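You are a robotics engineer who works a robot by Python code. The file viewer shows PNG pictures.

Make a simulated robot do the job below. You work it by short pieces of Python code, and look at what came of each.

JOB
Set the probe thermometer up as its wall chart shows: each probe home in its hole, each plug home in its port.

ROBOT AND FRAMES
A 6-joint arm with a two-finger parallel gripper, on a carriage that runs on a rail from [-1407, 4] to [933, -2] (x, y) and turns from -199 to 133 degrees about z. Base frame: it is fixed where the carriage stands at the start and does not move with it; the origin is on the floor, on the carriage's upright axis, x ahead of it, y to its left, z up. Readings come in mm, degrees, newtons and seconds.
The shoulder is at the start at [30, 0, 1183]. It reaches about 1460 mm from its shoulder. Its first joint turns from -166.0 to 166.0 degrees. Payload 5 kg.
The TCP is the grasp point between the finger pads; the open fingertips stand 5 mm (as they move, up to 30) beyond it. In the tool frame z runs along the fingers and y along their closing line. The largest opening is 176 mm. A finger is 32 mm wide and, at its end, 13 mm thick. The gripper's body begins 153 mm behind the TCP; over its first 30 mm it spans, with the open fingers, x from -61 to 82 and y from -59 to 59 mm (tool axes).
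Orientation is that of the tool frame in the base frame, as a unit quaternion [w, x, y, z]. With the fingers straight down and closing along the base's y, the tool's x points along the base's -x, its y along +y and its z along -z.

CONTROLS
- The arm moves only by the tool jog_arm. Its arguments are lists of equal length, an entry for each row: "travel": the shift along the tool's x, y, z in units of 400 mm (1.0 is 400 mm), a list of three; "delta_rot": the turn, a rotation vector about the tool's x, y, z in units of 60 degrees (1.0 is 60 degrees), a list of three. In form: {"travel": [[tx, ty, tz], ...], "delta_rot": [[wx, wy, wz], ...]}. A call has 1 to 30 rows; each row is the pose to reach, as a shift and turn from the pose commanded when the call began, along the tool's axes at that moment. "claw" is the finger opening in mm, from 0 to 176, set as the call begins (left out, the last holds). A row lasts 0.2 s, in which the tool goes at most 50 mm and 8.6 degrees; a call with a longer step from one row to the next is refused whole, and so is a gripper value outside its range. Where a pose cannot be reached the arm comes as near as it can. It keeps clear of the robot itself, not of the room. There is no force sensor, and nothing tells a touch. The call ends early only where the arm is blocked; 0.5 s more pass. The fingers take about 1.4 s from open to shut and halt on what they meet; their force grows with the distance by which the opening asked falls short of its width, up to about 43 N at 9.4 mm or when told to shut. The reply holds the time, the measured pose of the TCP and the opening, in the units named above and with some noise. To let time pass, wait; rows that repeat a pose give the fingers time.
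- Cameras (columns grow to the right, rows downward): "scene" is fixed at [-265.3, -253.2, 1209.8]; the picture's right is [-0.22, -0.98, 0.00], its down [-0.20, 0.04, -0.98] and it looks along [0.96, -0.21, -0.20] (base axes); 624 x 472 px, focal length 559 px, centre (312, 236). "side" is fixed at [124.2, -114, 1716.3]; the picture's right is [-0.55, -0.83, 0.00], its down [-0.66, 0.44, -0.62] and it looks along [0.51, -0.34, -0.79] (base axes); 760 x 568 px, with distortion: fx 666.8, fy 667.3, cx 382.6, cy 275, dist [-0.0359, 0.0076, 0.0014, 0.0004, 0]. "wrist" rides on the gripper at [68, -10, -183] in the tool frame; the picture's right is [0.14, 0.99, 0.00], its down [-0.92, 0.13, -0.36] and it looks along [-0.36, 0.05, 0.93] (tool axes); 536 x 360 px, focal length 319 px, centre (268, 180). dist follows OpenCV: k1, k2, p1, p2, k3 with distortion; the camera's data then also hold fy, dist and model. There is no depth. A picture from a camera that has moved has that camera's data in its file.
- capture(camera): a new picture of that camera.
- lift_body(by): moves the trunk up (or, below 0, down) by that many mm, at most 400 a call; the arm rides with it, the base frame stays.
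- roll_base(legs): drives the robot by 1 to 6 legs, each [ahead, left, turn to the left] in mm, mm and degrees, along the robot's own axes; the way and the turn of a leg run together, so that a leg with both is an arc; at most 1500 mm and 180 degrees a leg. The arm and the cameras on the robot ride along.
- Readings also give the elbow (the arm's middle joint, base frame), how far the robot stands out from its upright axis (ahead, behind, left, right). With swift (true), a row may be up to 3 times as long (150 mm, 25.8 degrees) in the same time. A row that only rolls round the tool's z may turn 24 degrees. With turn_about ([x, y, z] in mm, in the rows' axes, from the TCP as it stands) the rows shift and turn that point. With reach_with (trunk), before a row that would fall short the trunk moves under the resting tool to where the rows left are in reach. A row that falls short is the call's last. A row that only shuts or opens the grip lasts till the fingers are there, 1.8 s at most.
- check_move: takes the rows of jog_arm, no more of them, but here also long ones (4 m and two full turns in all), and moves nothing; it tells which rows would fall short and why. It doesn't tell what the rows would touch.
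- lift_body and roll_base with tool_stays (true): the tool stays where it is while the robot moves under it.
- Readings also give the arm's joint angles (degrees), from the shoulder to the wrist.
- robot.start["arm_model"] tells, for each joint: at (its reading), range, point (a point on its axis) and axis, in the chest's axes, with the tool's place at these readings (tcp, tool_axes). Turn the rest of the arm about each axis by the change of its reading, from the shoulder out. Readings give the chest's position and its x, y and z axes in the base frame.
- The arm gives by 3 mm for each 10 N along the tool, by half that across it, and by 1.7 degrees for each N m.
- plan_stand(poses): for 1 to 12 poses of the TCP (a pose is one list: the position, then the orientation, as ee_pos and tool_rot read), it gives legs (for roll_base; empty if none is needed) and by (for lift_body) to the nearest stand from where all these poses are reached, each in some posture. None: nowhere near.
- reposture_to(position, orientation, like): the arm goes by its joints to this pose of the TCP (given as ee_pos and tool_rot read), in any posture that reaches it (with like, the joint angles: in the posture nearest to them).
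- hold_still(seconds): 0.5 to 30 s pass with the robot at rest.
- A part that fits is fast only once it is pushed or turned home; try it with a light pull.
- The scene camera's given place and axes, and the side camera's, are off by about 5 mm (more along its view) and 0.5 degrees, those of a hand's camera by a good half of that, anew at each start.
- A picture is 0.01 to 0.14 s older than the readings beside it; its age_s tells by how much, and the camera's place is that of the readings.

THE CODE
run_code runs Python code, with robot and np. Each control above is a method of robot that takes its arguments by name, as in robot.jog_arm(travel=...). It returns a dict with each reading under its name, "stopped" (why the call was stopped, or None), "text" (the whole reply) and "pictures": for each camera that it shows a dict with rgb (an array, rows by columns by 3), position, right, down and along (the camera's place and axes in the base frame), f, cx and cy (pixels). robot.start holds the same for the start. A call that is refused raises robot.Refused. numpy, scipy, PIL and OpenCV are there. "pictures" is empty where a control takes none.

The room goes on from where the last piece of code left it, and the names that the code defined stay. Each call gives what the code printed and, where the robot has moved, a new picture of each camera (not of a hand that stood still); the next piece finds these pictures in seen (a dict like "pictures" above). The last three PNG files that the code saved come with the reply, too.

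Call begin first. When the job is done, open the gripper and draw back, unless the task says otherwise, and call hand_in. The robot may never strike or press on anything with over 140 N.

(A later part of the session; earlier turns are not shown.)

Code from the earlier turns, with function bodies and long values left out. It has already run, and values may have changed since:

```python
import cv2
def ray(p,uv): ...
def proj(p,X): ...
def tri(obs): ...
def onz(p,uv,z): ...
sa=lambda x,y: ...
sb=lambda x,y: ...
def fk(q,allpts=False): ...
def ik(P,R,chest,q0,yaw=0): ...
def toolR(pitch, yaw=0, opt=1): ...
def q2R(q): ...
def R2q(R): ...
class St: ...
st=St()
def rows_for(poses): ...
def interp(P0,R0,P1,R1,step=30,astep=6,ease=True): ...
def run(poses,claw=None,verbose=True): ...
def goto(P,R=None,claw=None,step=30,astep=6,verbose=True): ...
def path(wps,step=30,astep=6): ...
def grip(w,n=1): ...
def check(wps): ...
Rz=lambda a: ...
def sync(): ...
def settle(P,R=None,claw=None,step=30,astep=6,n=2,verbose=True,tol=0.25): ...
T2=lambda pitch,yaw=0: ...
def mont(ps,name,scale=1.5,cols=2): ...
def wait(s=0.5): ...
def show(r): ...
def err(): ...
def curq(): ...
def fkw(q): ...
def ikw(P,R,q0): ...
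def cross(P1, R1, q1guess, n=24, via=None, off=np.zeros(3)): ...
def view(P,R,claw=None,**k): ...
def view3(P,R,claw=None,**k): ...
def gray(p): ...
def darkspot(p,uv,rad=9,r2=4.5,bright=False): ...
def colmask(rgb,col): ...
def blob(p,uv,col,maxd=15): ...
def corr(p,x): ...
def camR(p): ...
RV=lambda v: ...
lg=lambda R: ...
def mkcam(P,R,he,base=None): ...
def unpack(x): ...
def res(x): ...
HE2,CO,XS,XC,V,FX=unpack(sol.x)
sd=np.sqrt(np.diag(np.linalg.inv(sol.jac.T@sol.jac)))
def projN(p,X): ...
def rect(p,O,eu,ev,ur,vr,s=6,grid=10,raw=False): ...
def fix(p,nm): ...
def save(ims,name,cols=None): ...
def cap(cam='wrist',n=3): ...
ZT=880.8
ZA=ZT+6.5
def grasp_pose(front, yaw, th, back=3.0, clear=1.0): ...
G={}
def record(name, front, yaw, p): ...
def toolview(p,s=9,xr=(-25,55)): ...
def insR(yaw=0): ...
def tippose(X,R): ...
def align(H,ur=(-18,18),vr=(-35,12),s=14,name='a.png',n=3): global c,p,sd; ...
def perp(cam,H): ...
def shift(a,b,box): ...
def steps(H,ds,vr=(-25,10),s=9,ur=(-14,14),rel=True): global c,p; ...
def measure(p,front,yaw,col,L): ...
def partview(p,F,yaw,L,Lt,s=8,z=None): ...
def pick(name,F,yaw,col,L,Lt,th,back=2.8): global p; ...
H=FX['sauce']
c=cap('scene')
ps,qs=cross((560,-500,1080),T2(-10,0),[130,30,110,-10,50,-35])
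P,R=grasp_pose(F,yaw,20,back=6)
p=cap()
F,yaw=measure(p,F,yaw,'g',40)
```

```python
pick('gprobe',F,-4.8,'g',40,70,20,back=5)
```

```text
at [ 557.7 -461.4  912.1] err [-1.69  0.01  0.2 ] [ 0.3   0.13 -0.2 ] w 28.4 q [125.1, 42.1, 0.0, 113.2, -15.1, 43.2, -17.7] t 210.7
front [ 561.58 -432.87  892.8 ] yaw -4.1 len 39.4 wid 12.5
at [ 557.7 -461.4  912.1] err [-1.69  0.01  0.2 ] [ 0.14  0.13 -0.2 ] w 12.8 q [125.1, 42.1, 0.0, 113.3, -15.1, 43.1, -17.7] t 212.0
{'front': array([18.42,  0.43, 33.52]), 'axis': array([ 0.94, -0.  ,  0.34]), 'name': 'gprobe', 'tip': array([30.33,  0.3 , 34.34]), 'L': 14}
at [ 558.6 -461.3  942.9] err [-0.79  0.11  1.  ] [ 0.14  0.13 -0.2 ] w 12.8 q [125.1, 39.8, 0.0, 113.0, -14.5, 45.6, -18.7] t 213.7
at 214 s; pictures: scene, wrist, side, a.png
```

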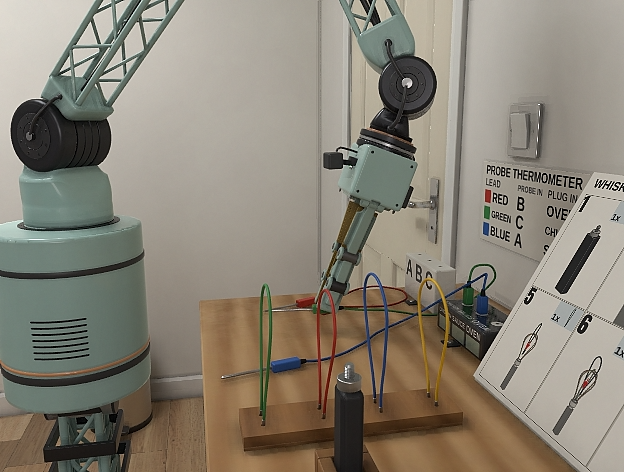

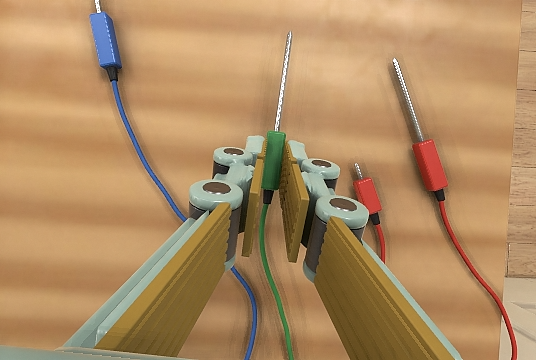

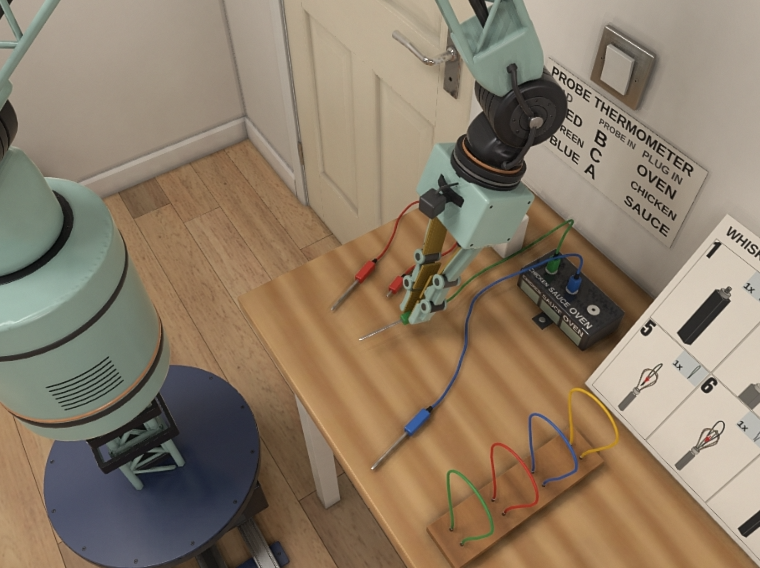

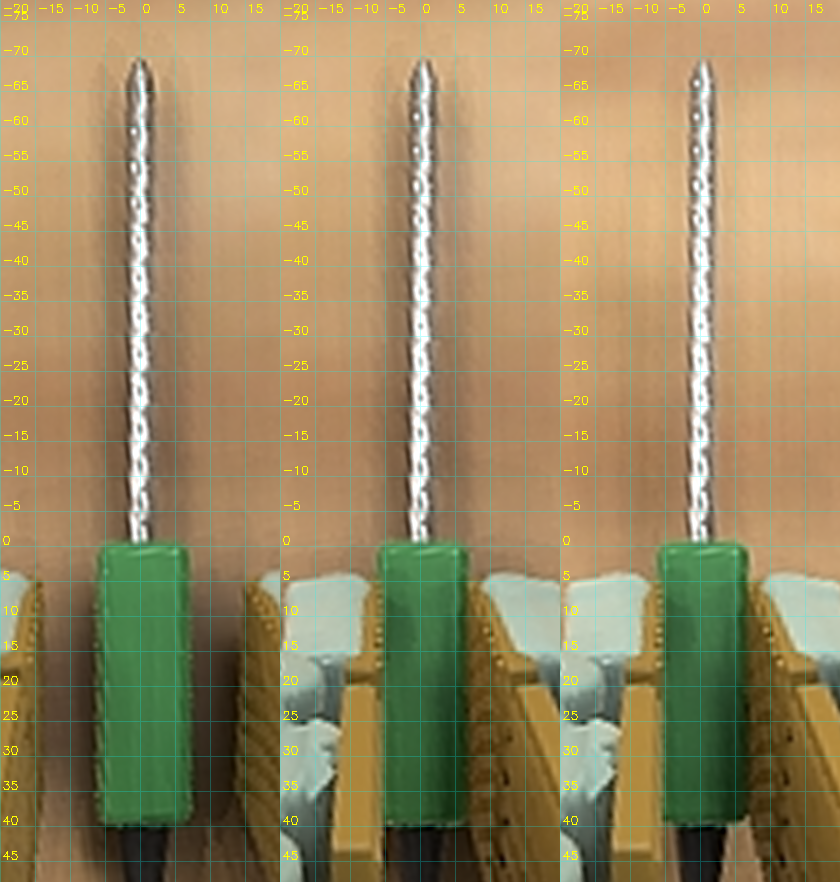

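```python
G['tip'][1]=0.6
goto(st.P+[5,-30,70],step=20)
P,R=tippose((595,-590,995),insR())
ps,qs=cross(P,R,[140,40,140,-50,-70,0],off=G['front']);print(qs[[0,8,16,-1]]);check(ps)
print(np.array([P_+R_@G['tip'] for P_,R_ in ps])[::4])
run(ps)
```

```text
at [ 563.2 -494.  1012.5] err [-1.19 -2.59  0.6 ] [ 0.05 -0.13 -0.08] w 12.8 q [123.5, 35.9, 0.0, 108.5, -11.8, 53.9, -20.5] t 215.5
[[122.71  33.63 112.07 -13.74  48.17 -19.66]
 [123.71  21.68 132.94 -28.03   6.5  -13.74]
 [135.06  23.09 144.52 -42.32 -35.18  -7.81]
 [145.3   36.32 146.7  -54.83 -71.64  -2.63]]
every row is in reach
[[ 571.61 -398.3   985.38]
 [ 565.46 -423.13  981.33]
 [ 562.45 -452.99  979.05]
 [ 564.19 -486.28  978.92]
 [ 571.04 -522.04  981.3 ]
 [ 583.01 -560.08  987.13]]
at [ 593.4 -565.4 1095.4] err [-1.   -0.55  1.59] [0.13 0.16 0.09] w 12.8 q [145.2, 36.0, 0.0, 146.3, -55.0, -71.0, -2.1] t 220.7
at 221 s; pictures: scene, wrist, side
```

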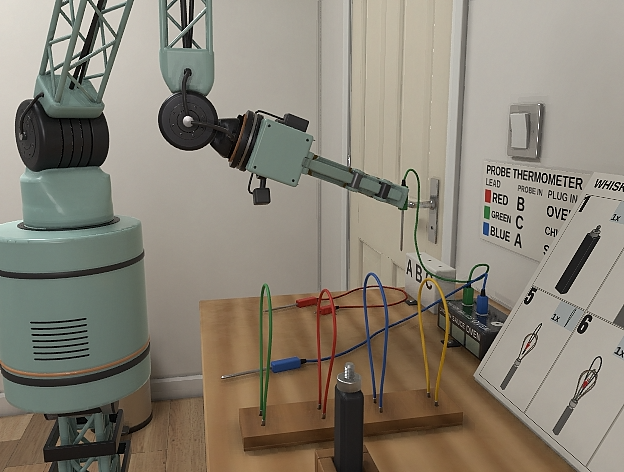

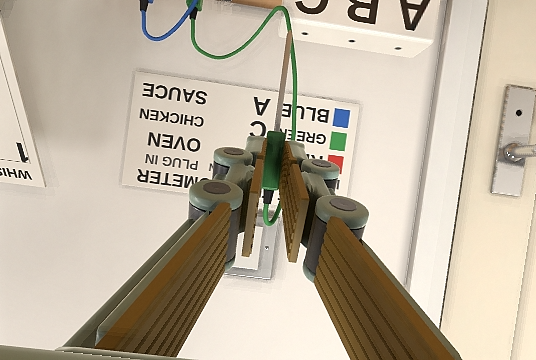

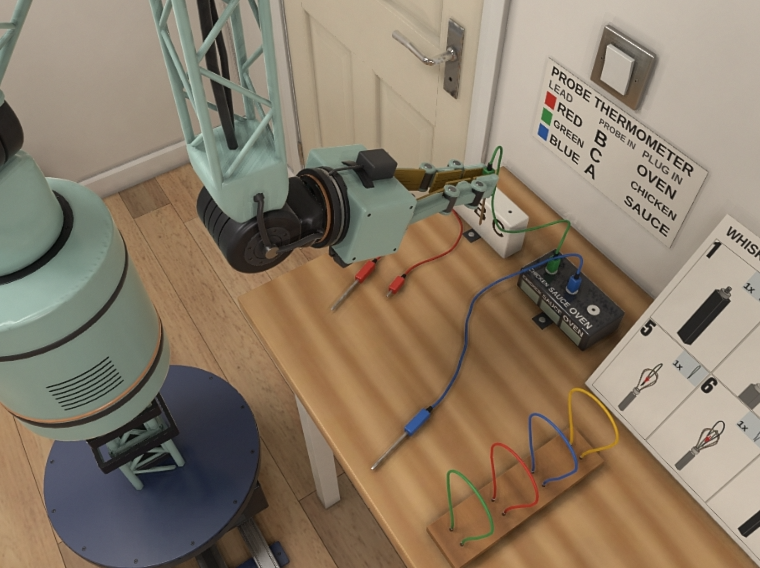

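```python
H=FX['C']
R=insR()
run(path([tippose((565,-620,1000),R),tippose((565,-690,1000),R),tippose((600,-685,995),R),tippose(H+[0,0,20],R)],step=12));wait()
align(H,ur=(-40,50),vr=(-130,20),s=5)
```

```text
at [ 609.8 -646.6 1081.5] err [-0.99 -0.22  1.78] [ 0.08 -0.02  0.11] w 12.8 q [136.1, 38.2, 0.0, 141.9, -46.3, -69.8, 0.0] t 224.0
predicted tip - hole [-0.48 -0.01 20.57] side dir [0.75 0.66 0.  ]
at 225 s; pictures: scene, wrist, side, a.png
```

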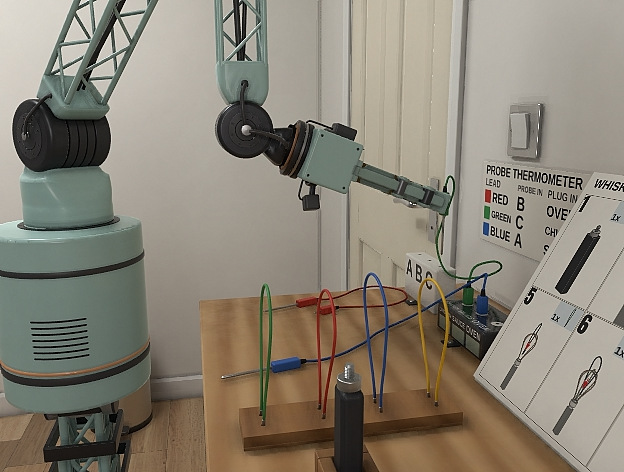

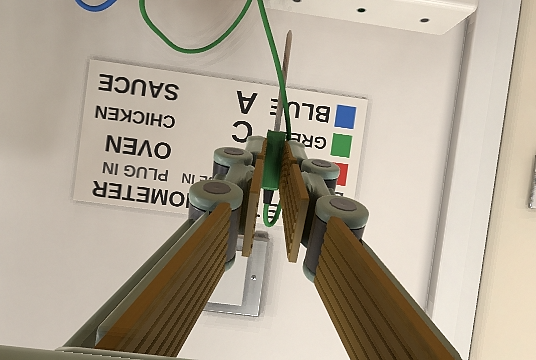

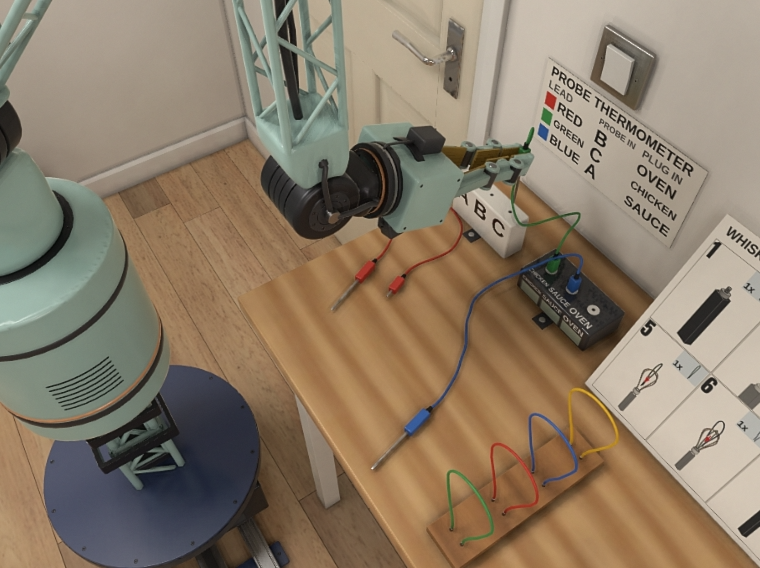

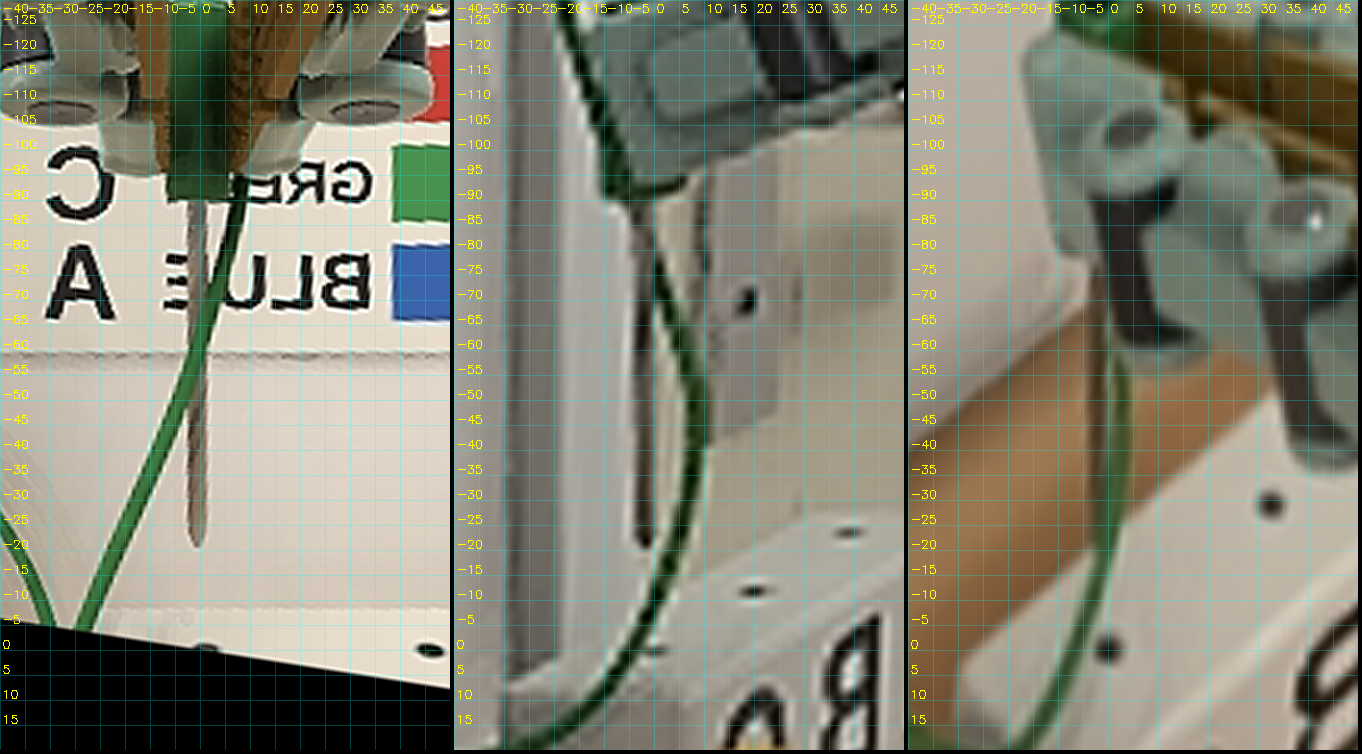

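```python
def look(name='a.png',box=((370,140,540,330),(440,110,620,300))):
    global p,c,sd
    p=cap('wrist',1);c=cap('scene',1);sd=cap('side',1)
    X=st.P+st.R@G['front'];ims=[]
    for q in (c,sd):
        u=proj(q,X+[0,0,-35]).astype(int);x0=max(0,u[0]-75);y0=max(0,u[1]-85)
        ims.append(cv2.resize(q['rgb'][y0:y0+170,x0:x0+150],None,fx=4,fy=4,interpolation=cv2.INTER_CUBIC))
    ims.append(cv2.resize(p['rgb'][0:240,160:400],None,fx=2.8,fy=2.8,interpolation=cv2.INTER_CUBIC))
    save(ims,name)
run(path([tippose((600,-675,1000),R),tippose((545,-675,1015),R)],step=10));wait();look('a.png')
run(path([tippose((545,-570,1015),R)],step=10));wait();look('b.png')
```

```text
at [ 542.8 -651.9 1114.2] err [-1.6  -2.05  0.39] [0.13 0.03 0.18] w 12.8 q [140.6, 35.4, 0.0, 135.0, -54.2, -63.9, 8.3] t 226.9
at [ 544.6 -545.6 1116.5] err [ 0.2  -0.75  2.69] [ 0.13 -0.07  0.05] w 12.8 q [150.5, 33.8, 0.0, 142.4, -62.1, -67.8, 3.7] t 230.6
at 231 s; pictures: scene, wrist, side
```

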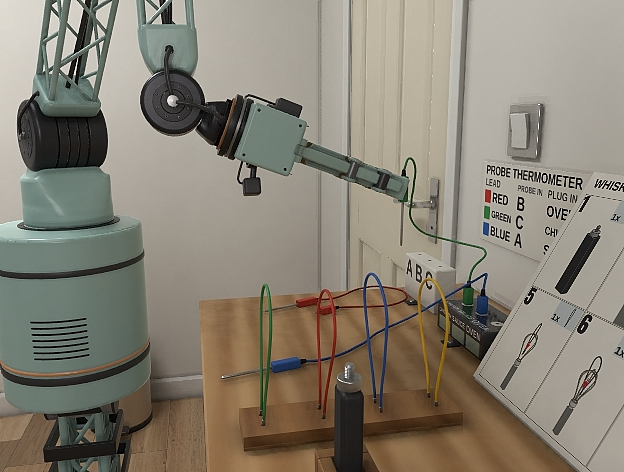

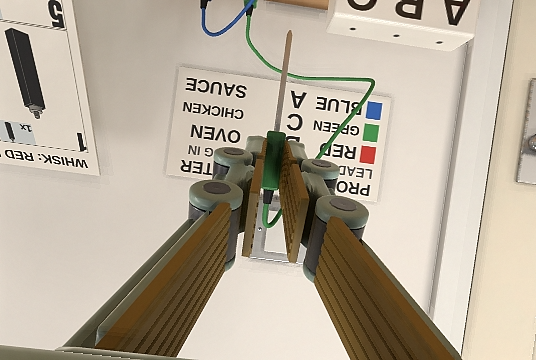

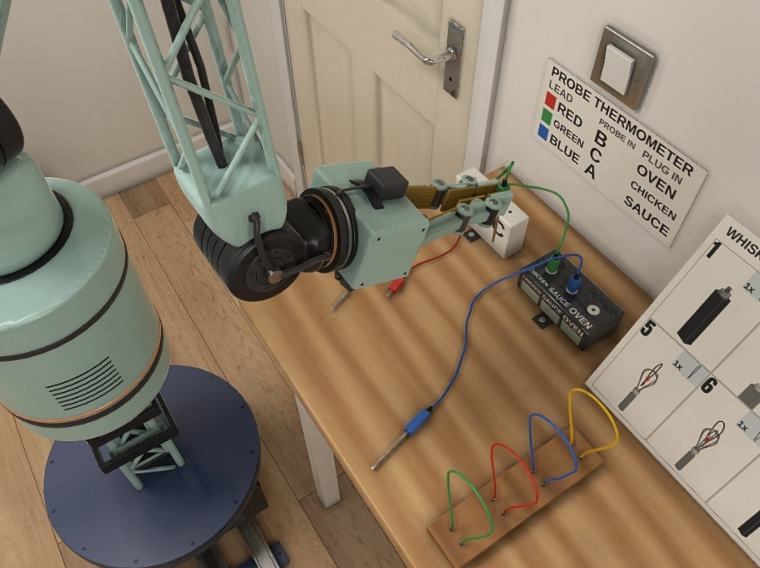

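```python
def look(name='a.png'):
    global p,c,sd
    p=cap('wrist',1);c=cap('scene',1);sd=cap('side',1)
    X=st.P+st.R@G['front'];ims=[]
    for q in (c,sd):
        u=proj(q,X+[0,0,-35]).astype(int);x0=max(0,u[0]-70);y0=max(0,u[1]-85)
        ims.append(cv2.resize(q['rgb'][y0:y0+170,x0:x0+150],None,fx=3.6,fy=3.6,interpolation=cv2.INTER_CUBIC))
    ims.append(cv2.resize(p['rgb'][0:240,160:400],None,fx=2.5,fy=2.5,interpolation=cv2.INTER_CUBIC))
    save(ims,name)
r=robot.lift_body(by=150,tool_stays=True);st.last=r;print(r['text'])
wait();print(*err())
def resync(n=6):
    es=[];as_=[]
    for d in ([2,-2]*n)[:n]:
        goto(st.P+[0,0,d],verbose=False);wait();e,a=err();es.append(e);as_.append(a)
    e,a=np.mean(es,0),np.mean(as_,0);print('resync',e,a);st.P=st.P+e;st.R=RV(a)@st.R
resync()
R=insR(-25)
check([tippose((650,-590,1015),R),tippose((650,-671,1000),R),tippose(H+[0,0,-70],R)])
run(path([tippose((650,-590,1015),R)],step=12,astep=4));wait();look()
```

```text
time_s: 233.9
ee_pos: [543.0, -544.9, 1114.8]
tool_rot: [0.405, 0.579, 0.581, -0.403]
gripper_width: 12.8
joint angles: [150.5, 51.8, 0.0, 141.3, -57.5, -76.5, -11.7]
elbow: [488.2, -262.4, 1696.2]
trunk travel left (down, up): [-300.0, 50.0]
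robot x, y, heading: [931.7, -2.3, -0.4]
stands out: [247.0, 2567.0, 336.0, 578.0]
chest position: [929.5, -1.7, 1332.3]
chest axes: [[1.0, -0.0067, 0.0], [0.0067, 1.0, 0.0], [0.0, 0.0, 1.0]]
[-0.6  -0.45  2.09] [ 0.2  -0.04  0.23]
resync [-0.97 -0.45  2.19] [ 0.24 -0.05  0.02]
would fall short: row 1, 2, 3 (row 1: joint 3 at its end (1 is at the shoulder); short by 92.0 mm and 20.0 degrees; another posture of the arm reaches the last pose; with reach_with the robot looks for a place from which the rows are in reach)
STOPPED time_s: 241.7
ee_pos: [571.1, -550.7, 1114.7]
tool_rot: [0.384, 0.608, 0.551, -0.423]
gripper_width: 12.8
joint angles: [146.0, 52.8, 0.0, 146.8, -47.0, -82.6, -15.1]
elbow: [506.8, -303.1, 1686.6]
out of reach, approached as far as the arm can: row 3 (row 3: joint 3 at its end (1 is at the shoulder); short by 9.0 mm and 2.0 degrees)
joints allow a turn about the tool's z of: [180.0, -150.0]
trunk travel left (down, up): [-300.0, 50.0]
robot x, y, heading: [931.7, -2.3, -0.4]
stands out: [247.0, 2567.0, 336.0, 585.0]
chest position: [929.5, -1.8, 1332.3]
chest axes: [[1.0, -0.0068, 0.0], [0.0068, 1.0, 0.0], [0.0, 0.0, 1.0]] [-88.99  16.25   0.89] [ 0.2 -0.1 19.4]
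Traceback (most recent call last):
  File "code44", line 21, in <module>
    run(path([tippose((650,-590,1015),R)],step=12,astep=4));wait();look()
    ~~~^^^^^^^^^^^^^^^^^^^^^^^^^^^^^^^^^^^^^^^^^^^^^^^^^^^^
  File "code6", line 22, in run
    print('STOPPED',r['text'],e,a); st.P=np.array(r['ee_pos']);st.R=q2R(r['tool_rot']); raise RuntimeError('stopped')
                                                                                        ^^^^^^^^^^^^^^^^^^^^^^^^^^^^^
RuntimeError: stopped
at 242 s; pictures: scene, wrist, side
```

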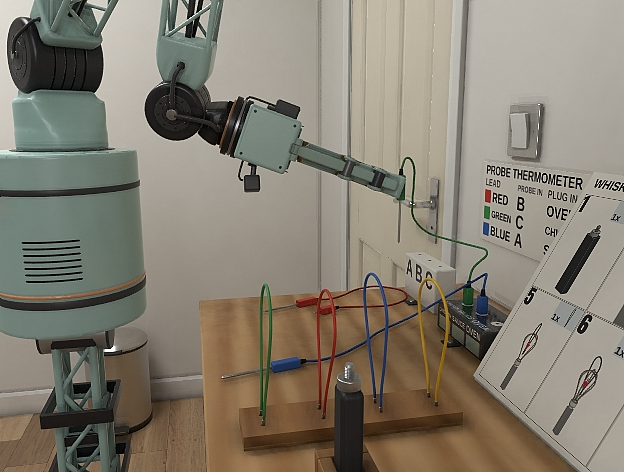

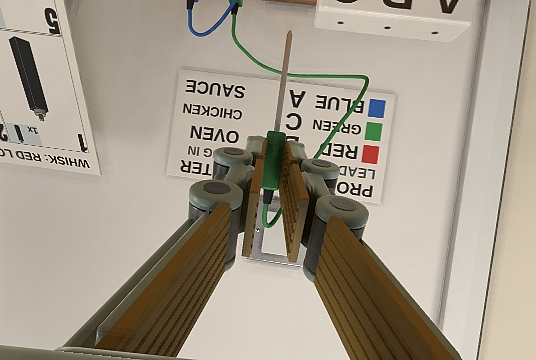

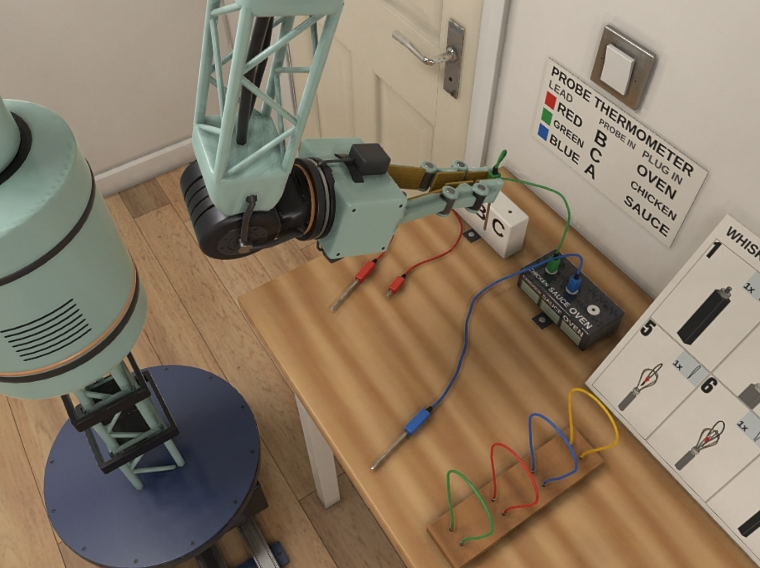

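```python
def ok(ps):
    for i in range(0,len(ps),30):
        pass
    sub=ps if len(ps)<=30 else [ps[int(k)] for k in np.linspace(0,len(ps)-1,30)]
    tr,dr=rows_for(sub);t=robot.check_move(travel=tr,delta_rot=dr)['text']
    if 'every row is in reach' not in t: print(t);raise RuntimeError('not in reach')
    return ps
wait();sync()
goto(*tippose((565,-590,1015),insR(0)),step=10)
r=robot.lift_body(by=45,tool_stays=True);st.last=r;print(r['stopped'],r['trunk travel left (down, up)'])
wait();resync()
for X,y in [((620,-605,1015),0),((660,-640,1015),0),((660,-680,1000),0),((660,-680,1000),-10),((611,-671,990),-25),((611,-671,891),-25),((701,-671,985),0),((701,-671,891),0),((656,-671,985),0)]:
    print(X,y,ikw(*tippose(X,insR(y)),curq())[0])
```

```text
at [ 563.  -564.7 1115.5] err [-1.4   0.15  1.69] [-0.41  0.02 -0.11] w 12.8 q [147.3, 52.2, 0.0, 142.2, -54.1, -78.4, -12.4] t 243.1
None [-345.0, 5.0]
resync [-0.53 -0.6   1.74] [ 0.12  0.02 -0.3 ]
(620, -605, 1015) 0 [141.68  58.66 144.87 -48.03 -85.16 -18.43]
(660, -640, 1015) 0 [134.63  58.93 145.65 -41.66 -87.93 -17.13]
(660, -680, 1000) 0 [131.05  59.61 141.7  -38.53 -86.33 -13.96]
(660, -680, 1000) -10 [124.61  60.86 145.39 -23.44 -93.93 -10.81]
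(611, -671, 990) -25 [119.28  62.23 145.4   -4.42 -97.46  -2.19]
(611, -671, 891) -25 [ 119.28   73.09  139.73   -4.49 -102.64   -2.6 ]
(701, -671, 985) 0 [127.68  62.65 144.78 -35.42 -92.06 -16.52]
(701, -671, 891) 0 [127.68  72.91 139.38 -35.61 -96.01 -19.35]
(656, -671, 985) 0 [132.19  61.46 141.51 -39.51 -87.34 -15.33]
at 251 s; pictures: scene, wrist, side
```

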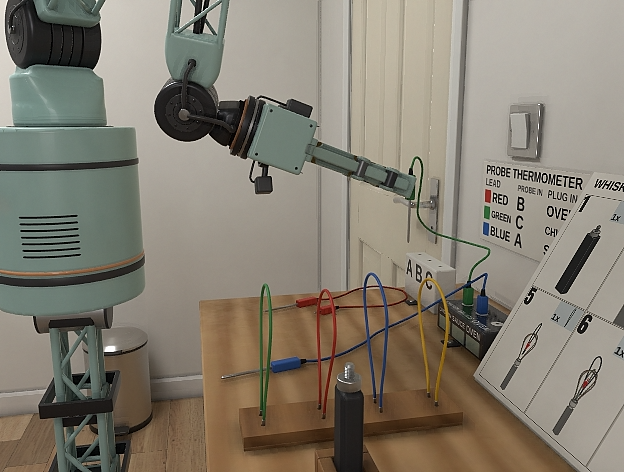

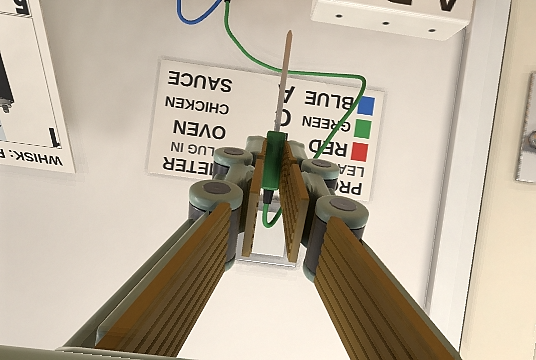

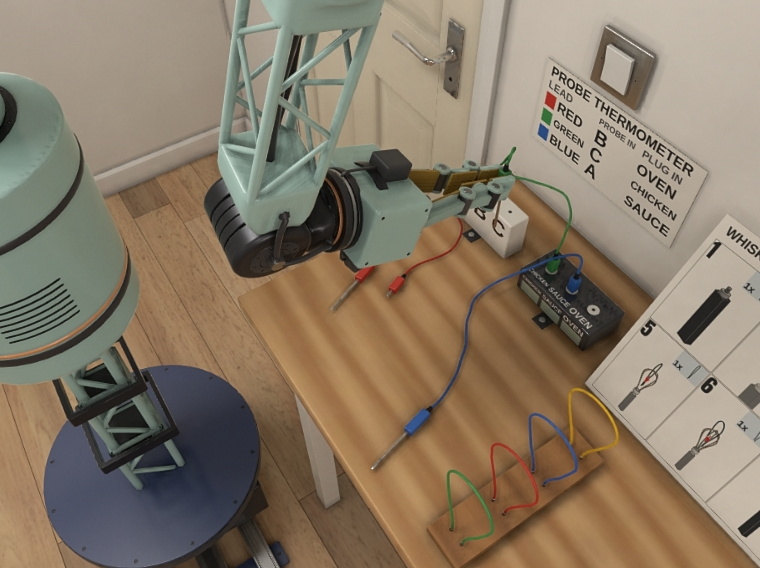

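```python
R=insR(0)
run(ok(path([tippose((620,-607,1015),R),tippose((660,-642,1015),R)],step=10)));wait();look('a.png')
run(ok(path([tippose((690,-675,1005),R)],step=10)));wait();look('b.png')
```

```text
at [ 659.4 -617.8 1114. ] err [ 0.   -0.95  0.19] [-0.05  0.11  0.02] w 12.8 q [134.6, 59.0, 0.0, 145.5, -41.8, -88.0, -17.2] t 254.1
at [ 689.1 -649.9 1104.3] err [-0.3  -0.05  0.49] [-0.27  0.02 -0.11] w 12.8 q [128.5, 60.1, 0.0, 144.7, -36.1, -90.0, -15.2] t 256.2
at 257 s; pictures: scene, wrist, side, a.png, b.png
```

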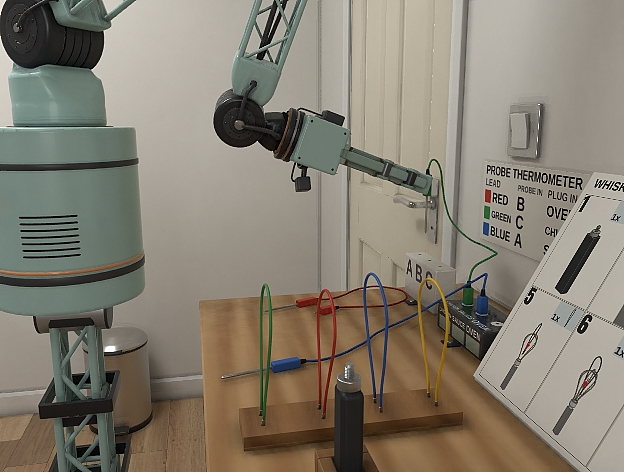

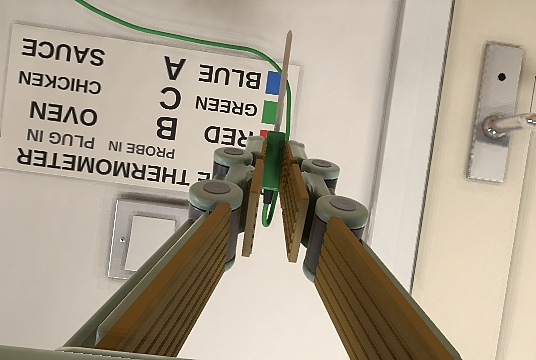

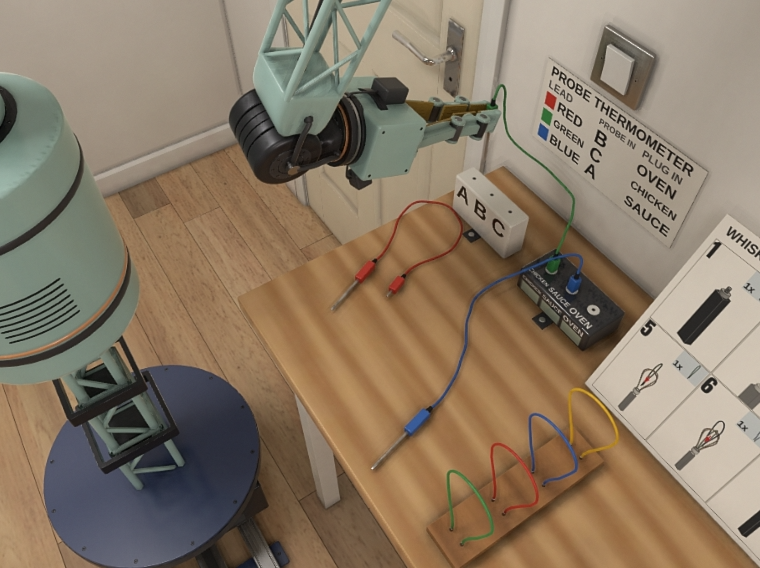

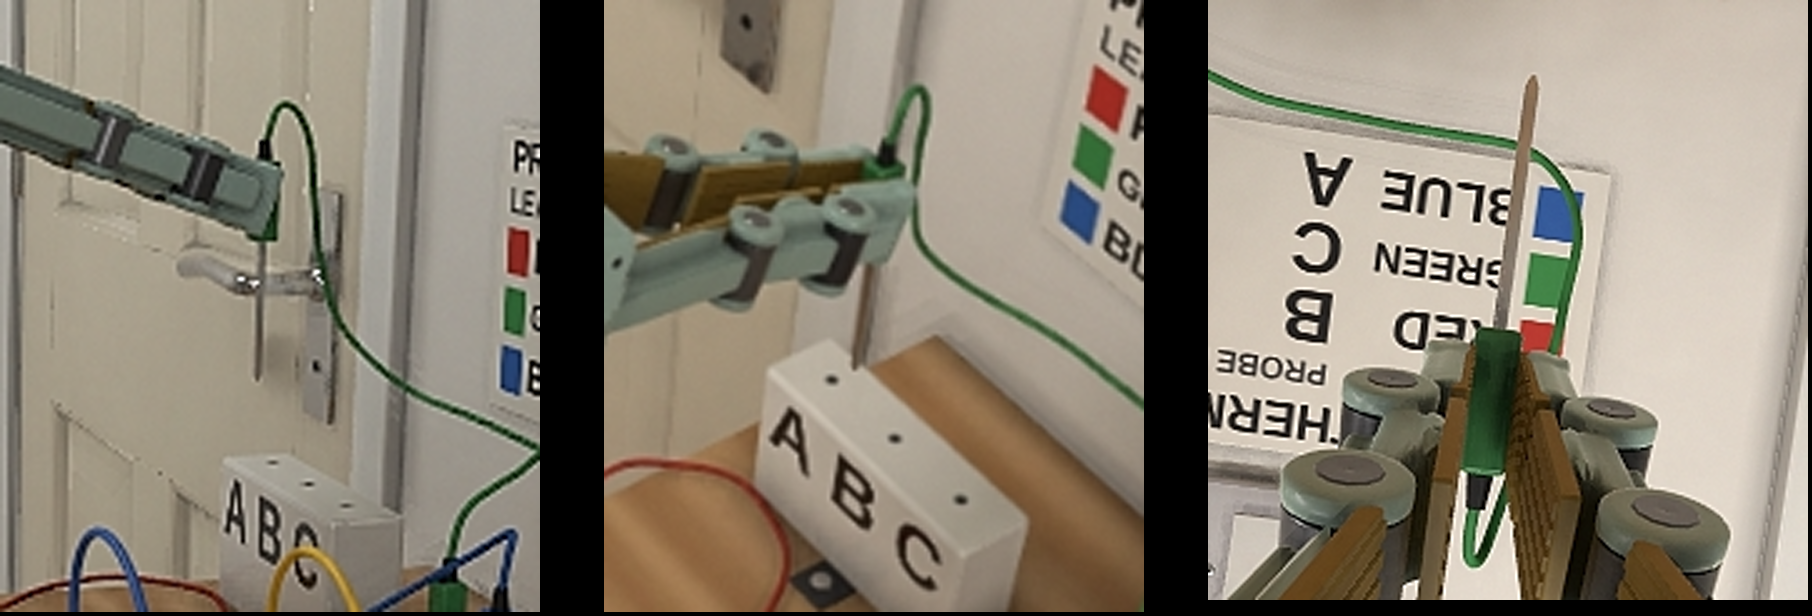

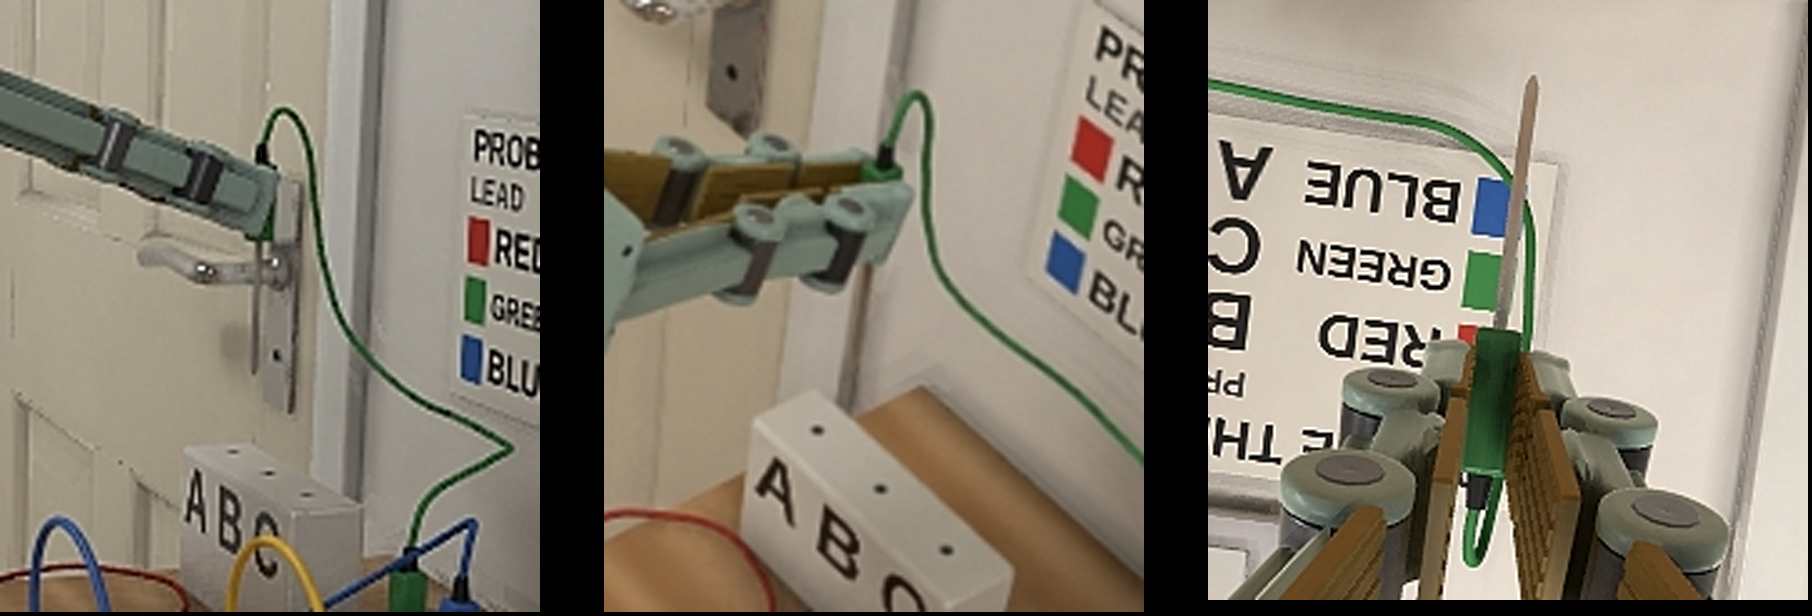

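```python
R=insR(-15)
run(ok(path([tippose((655,-675,995),insR(-7)),tippose(H+[0,0,25],R),tippose(H+[0,0,8],R)],step=10,astep=3)));wait();look('b.png')
align(H,ur=(-15,15),vr=(-85,10),s=10)
```

```text
at [ 615.7 -646.8 1068.3] err [-1.62  0.28  0.58] [-0.38  0.1  -0.11] w 12.8 q [127.0, 64.3, 0.0, 142.9, -21.0, -95.7, -10.0] t 259.3
predicted tip - hole [-0.34 -0.1   8.05] side dir [0.75 0.66 0.  ]
at 260 s; pictures: scene, wrist, side, b.png, a.png
```

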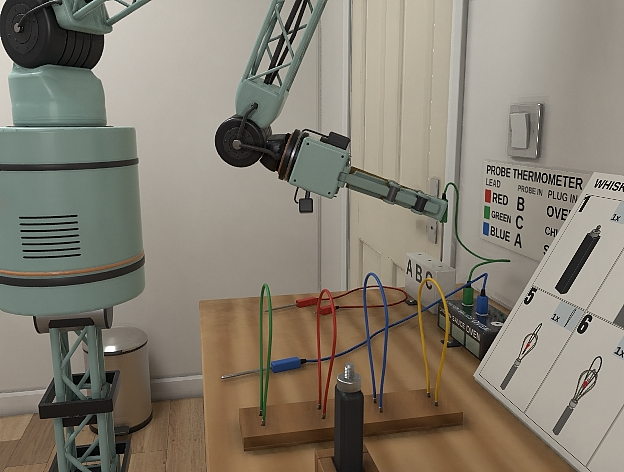

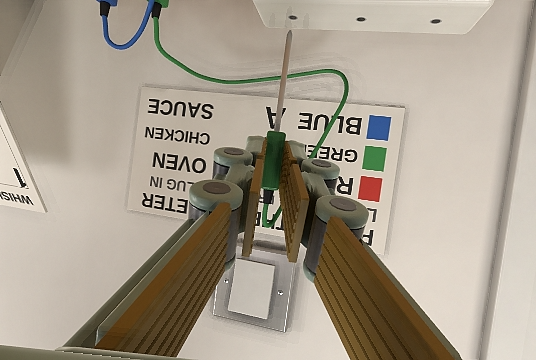

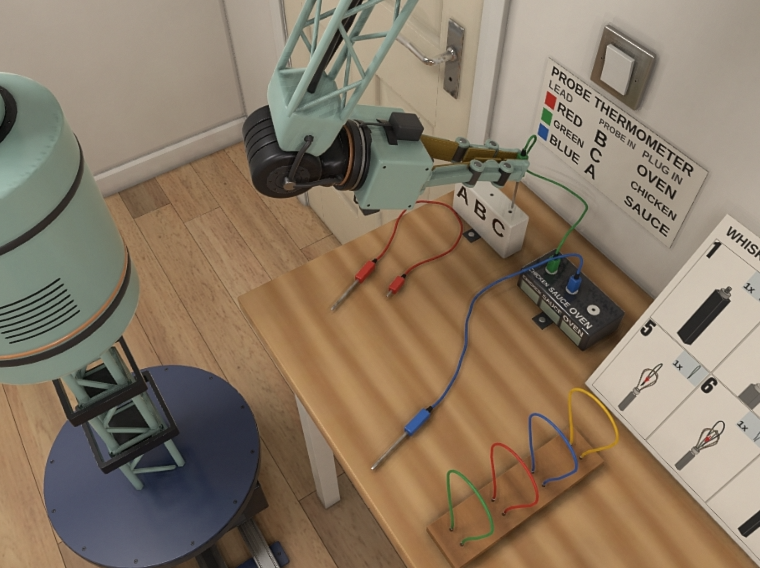

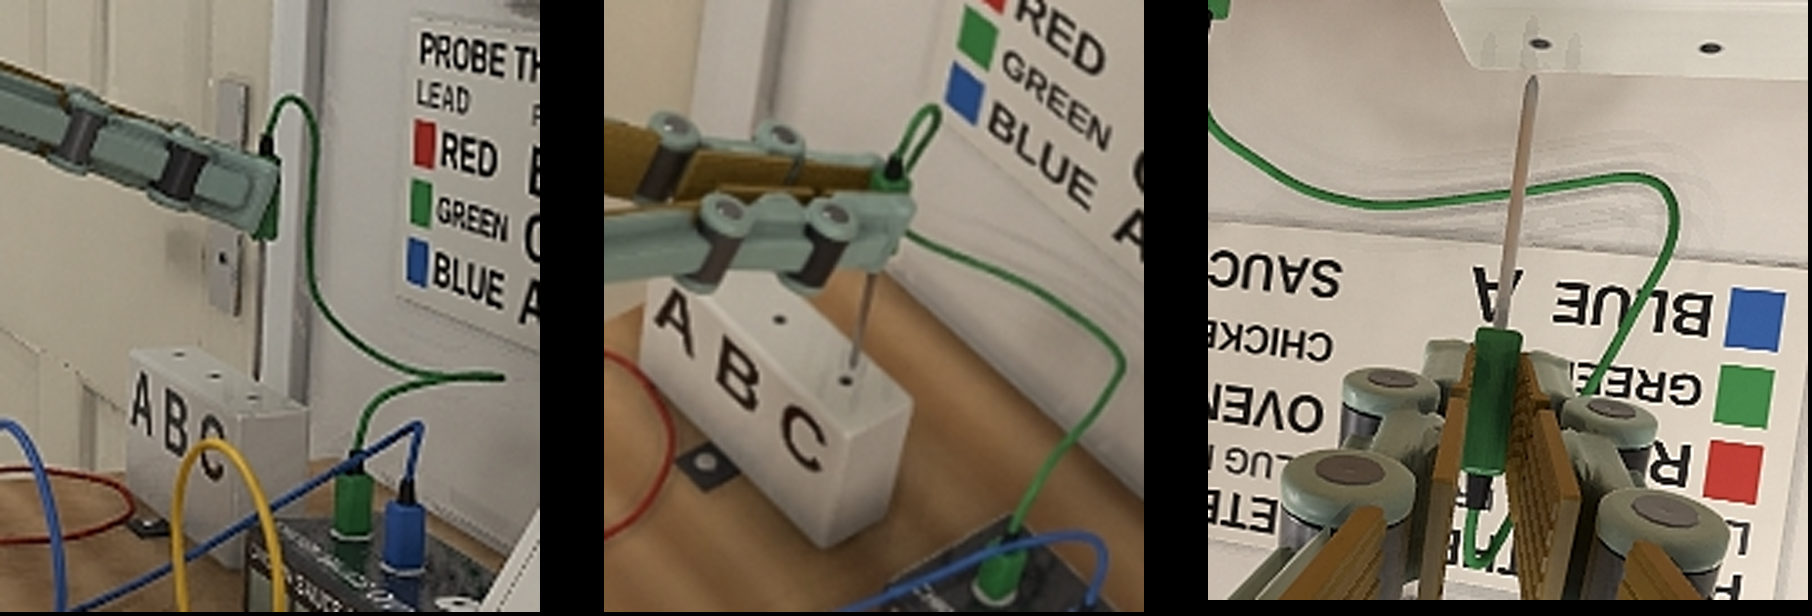

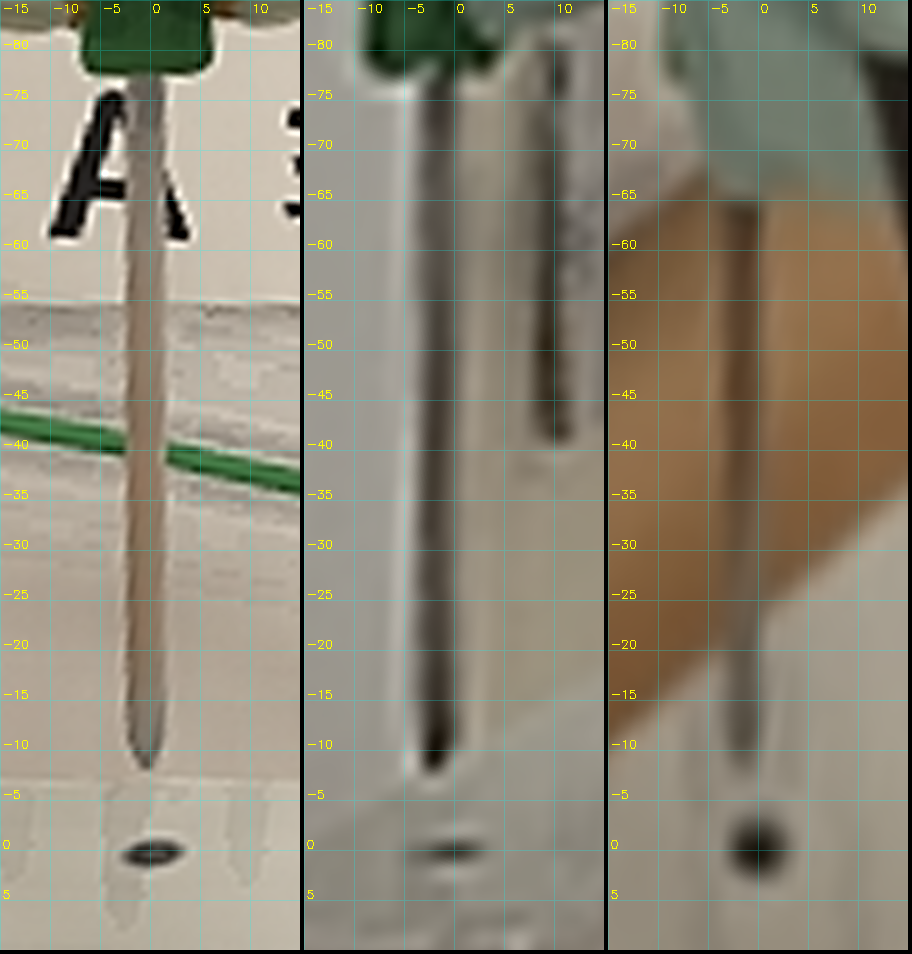

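```python
goto(st.P+[1.0,1.1,-5.5],step=3);wait()
align(H,ur=(-15,15),vr=(-30,10),s=16)
```

```text
at [ 617.1 -646.7 1061.8] err [-1.22 -0.72 -0.42] [-0.32  0.02 -0.07] w 12.8 q [126.9, 64.8, 0.0, 142.7, -20.9, -95.9, -10.1] t 260.6
predicted tip - hole [0.71 0.64 2.28] side dir [0.75 0.66 0.  ]
at 261 s; pictures: scene, wrist, side, a.png
```

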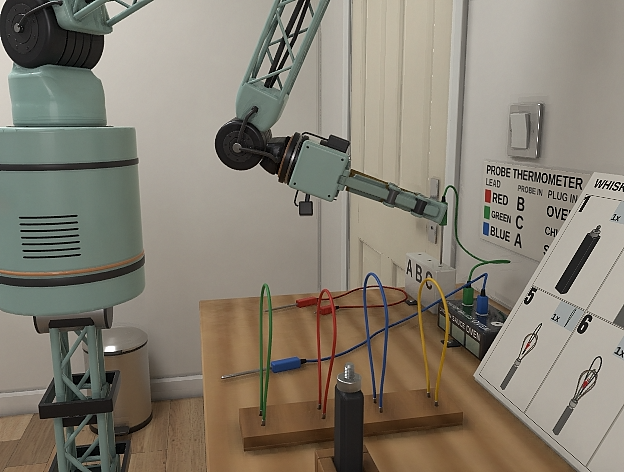

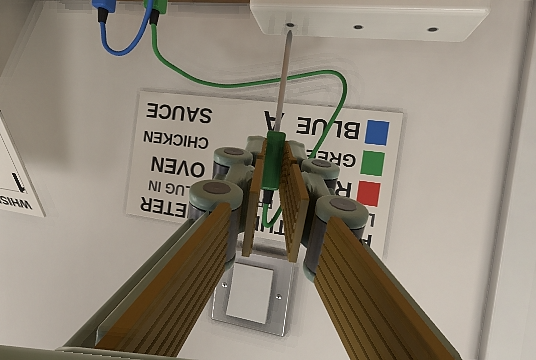

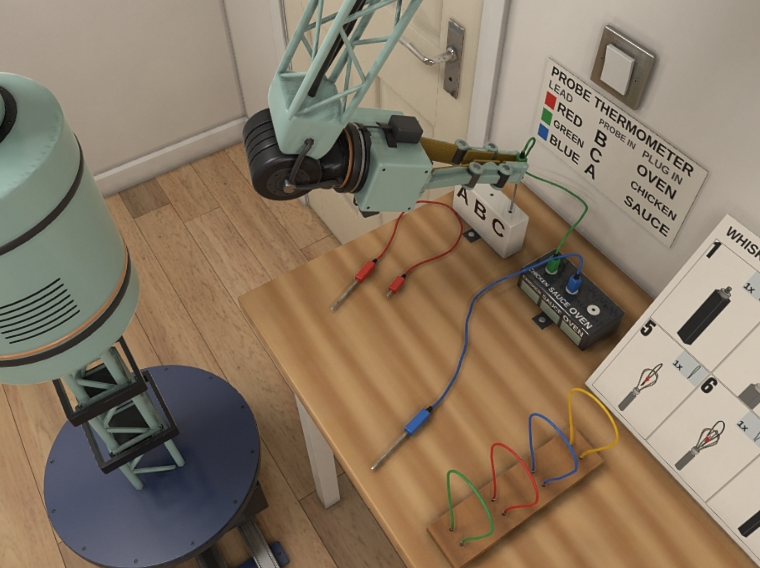

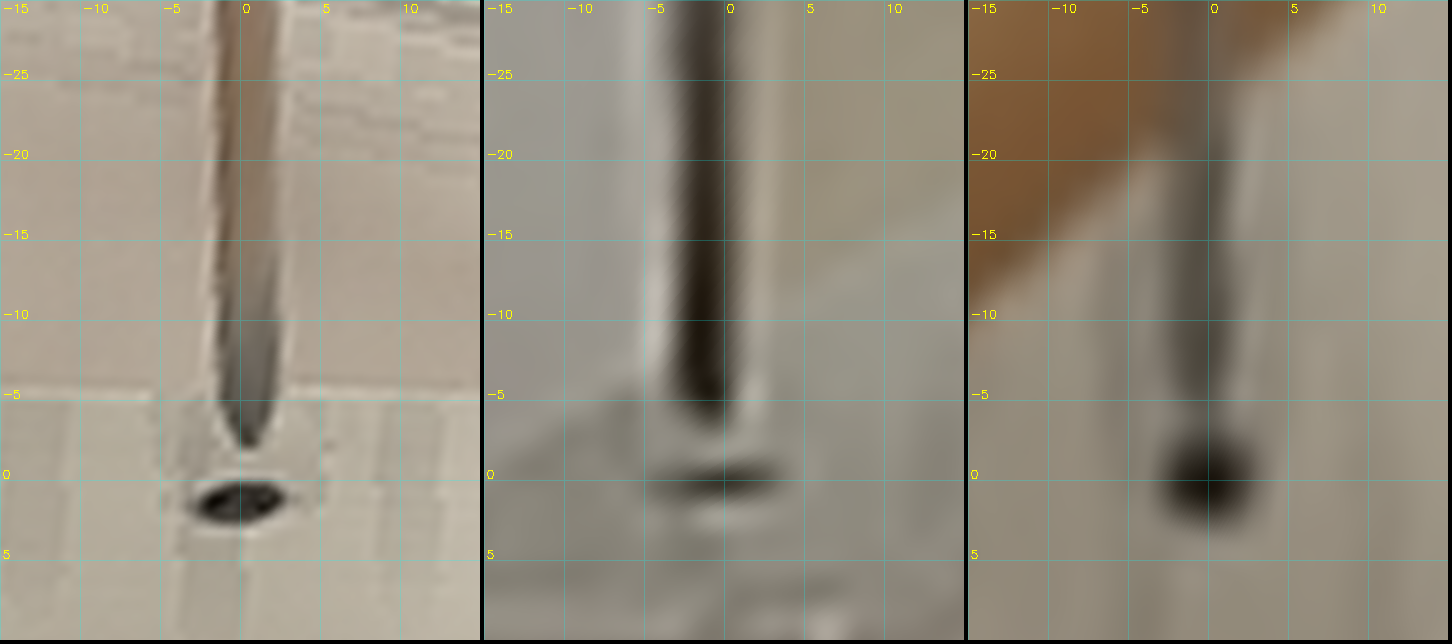

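```python
def steps(H,ds,vr=(-25,10),s=9,ur=(-14,14),step=2.5):
    global p,c
    top=[];bot=[];P0=st.P.copy();tot=np.zeros(2);c0=cap('scene',2)
    for d in ds:
        X=st.P+st.R@[0,-20,0];u=proj(c0,X);box=(u[0]-12,u[1]-5,u[0]+8,u[1]+5);k=proj(c0,X+[0,0,-1])[1]-u[1]
        goto(st.P+([0,0,d] if np.isscalar(d) else d),step=step,verbose=False);wait();p=cap('wrist',2);c=cap('scene',2)
        sh=shift(c0,c,box);tot+=sh/k;c0=c;e,a=err()
        print('cmd %.1f true %.2f  side %.2f'%(st.P[2]-P0[2],-tot[1],tot[0]),'read',e,a,st.last['gripper_width'])
        top.append(rect(p,H,(1,0,0),(0,0,-1),ur,vr,s=s,grid=5));bot.append(rect(c,H,(0,1,0),(0,0,-1),ur,vr,s=s,grid=5))
        if e[2]>8: print('resistance');break
    save(top+bot,'a.png',len(top))
steps(H,[np.array([-0.2,0.7,-2]),-3,-4,-5,-6],vr=(-80,8),s=6,ur=(-16,16))
```

```text
cmd -2.0 true 15.70  side -48.95 read [-0.32 -0.22  1.88] [-0.32  0.02 -0.07] 12.8
cmd -5.0 true 12.44  side -48.96 read [ 0.18  0.48 -0.32] [-0.27  0.06  0.01] 12.8
cmd -9.0 true 9.41  side -48.79 read [ 0.78 -0.22 -0.22] [-0.27  0.06  0.01] 12.8
cmd -14.0 true 4.17  side -48.91 read [ 0.28 -0.52  0.18] [-0.27  0.06  0.01] 12.8
cmd -20.0 true -1.12  side -48.95 read [-0.32 -0.52  1.18] [-0.15  0.07 -0.1 ] 12.8
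at 267 s; pictures: scene, wrist, side, a.png
```

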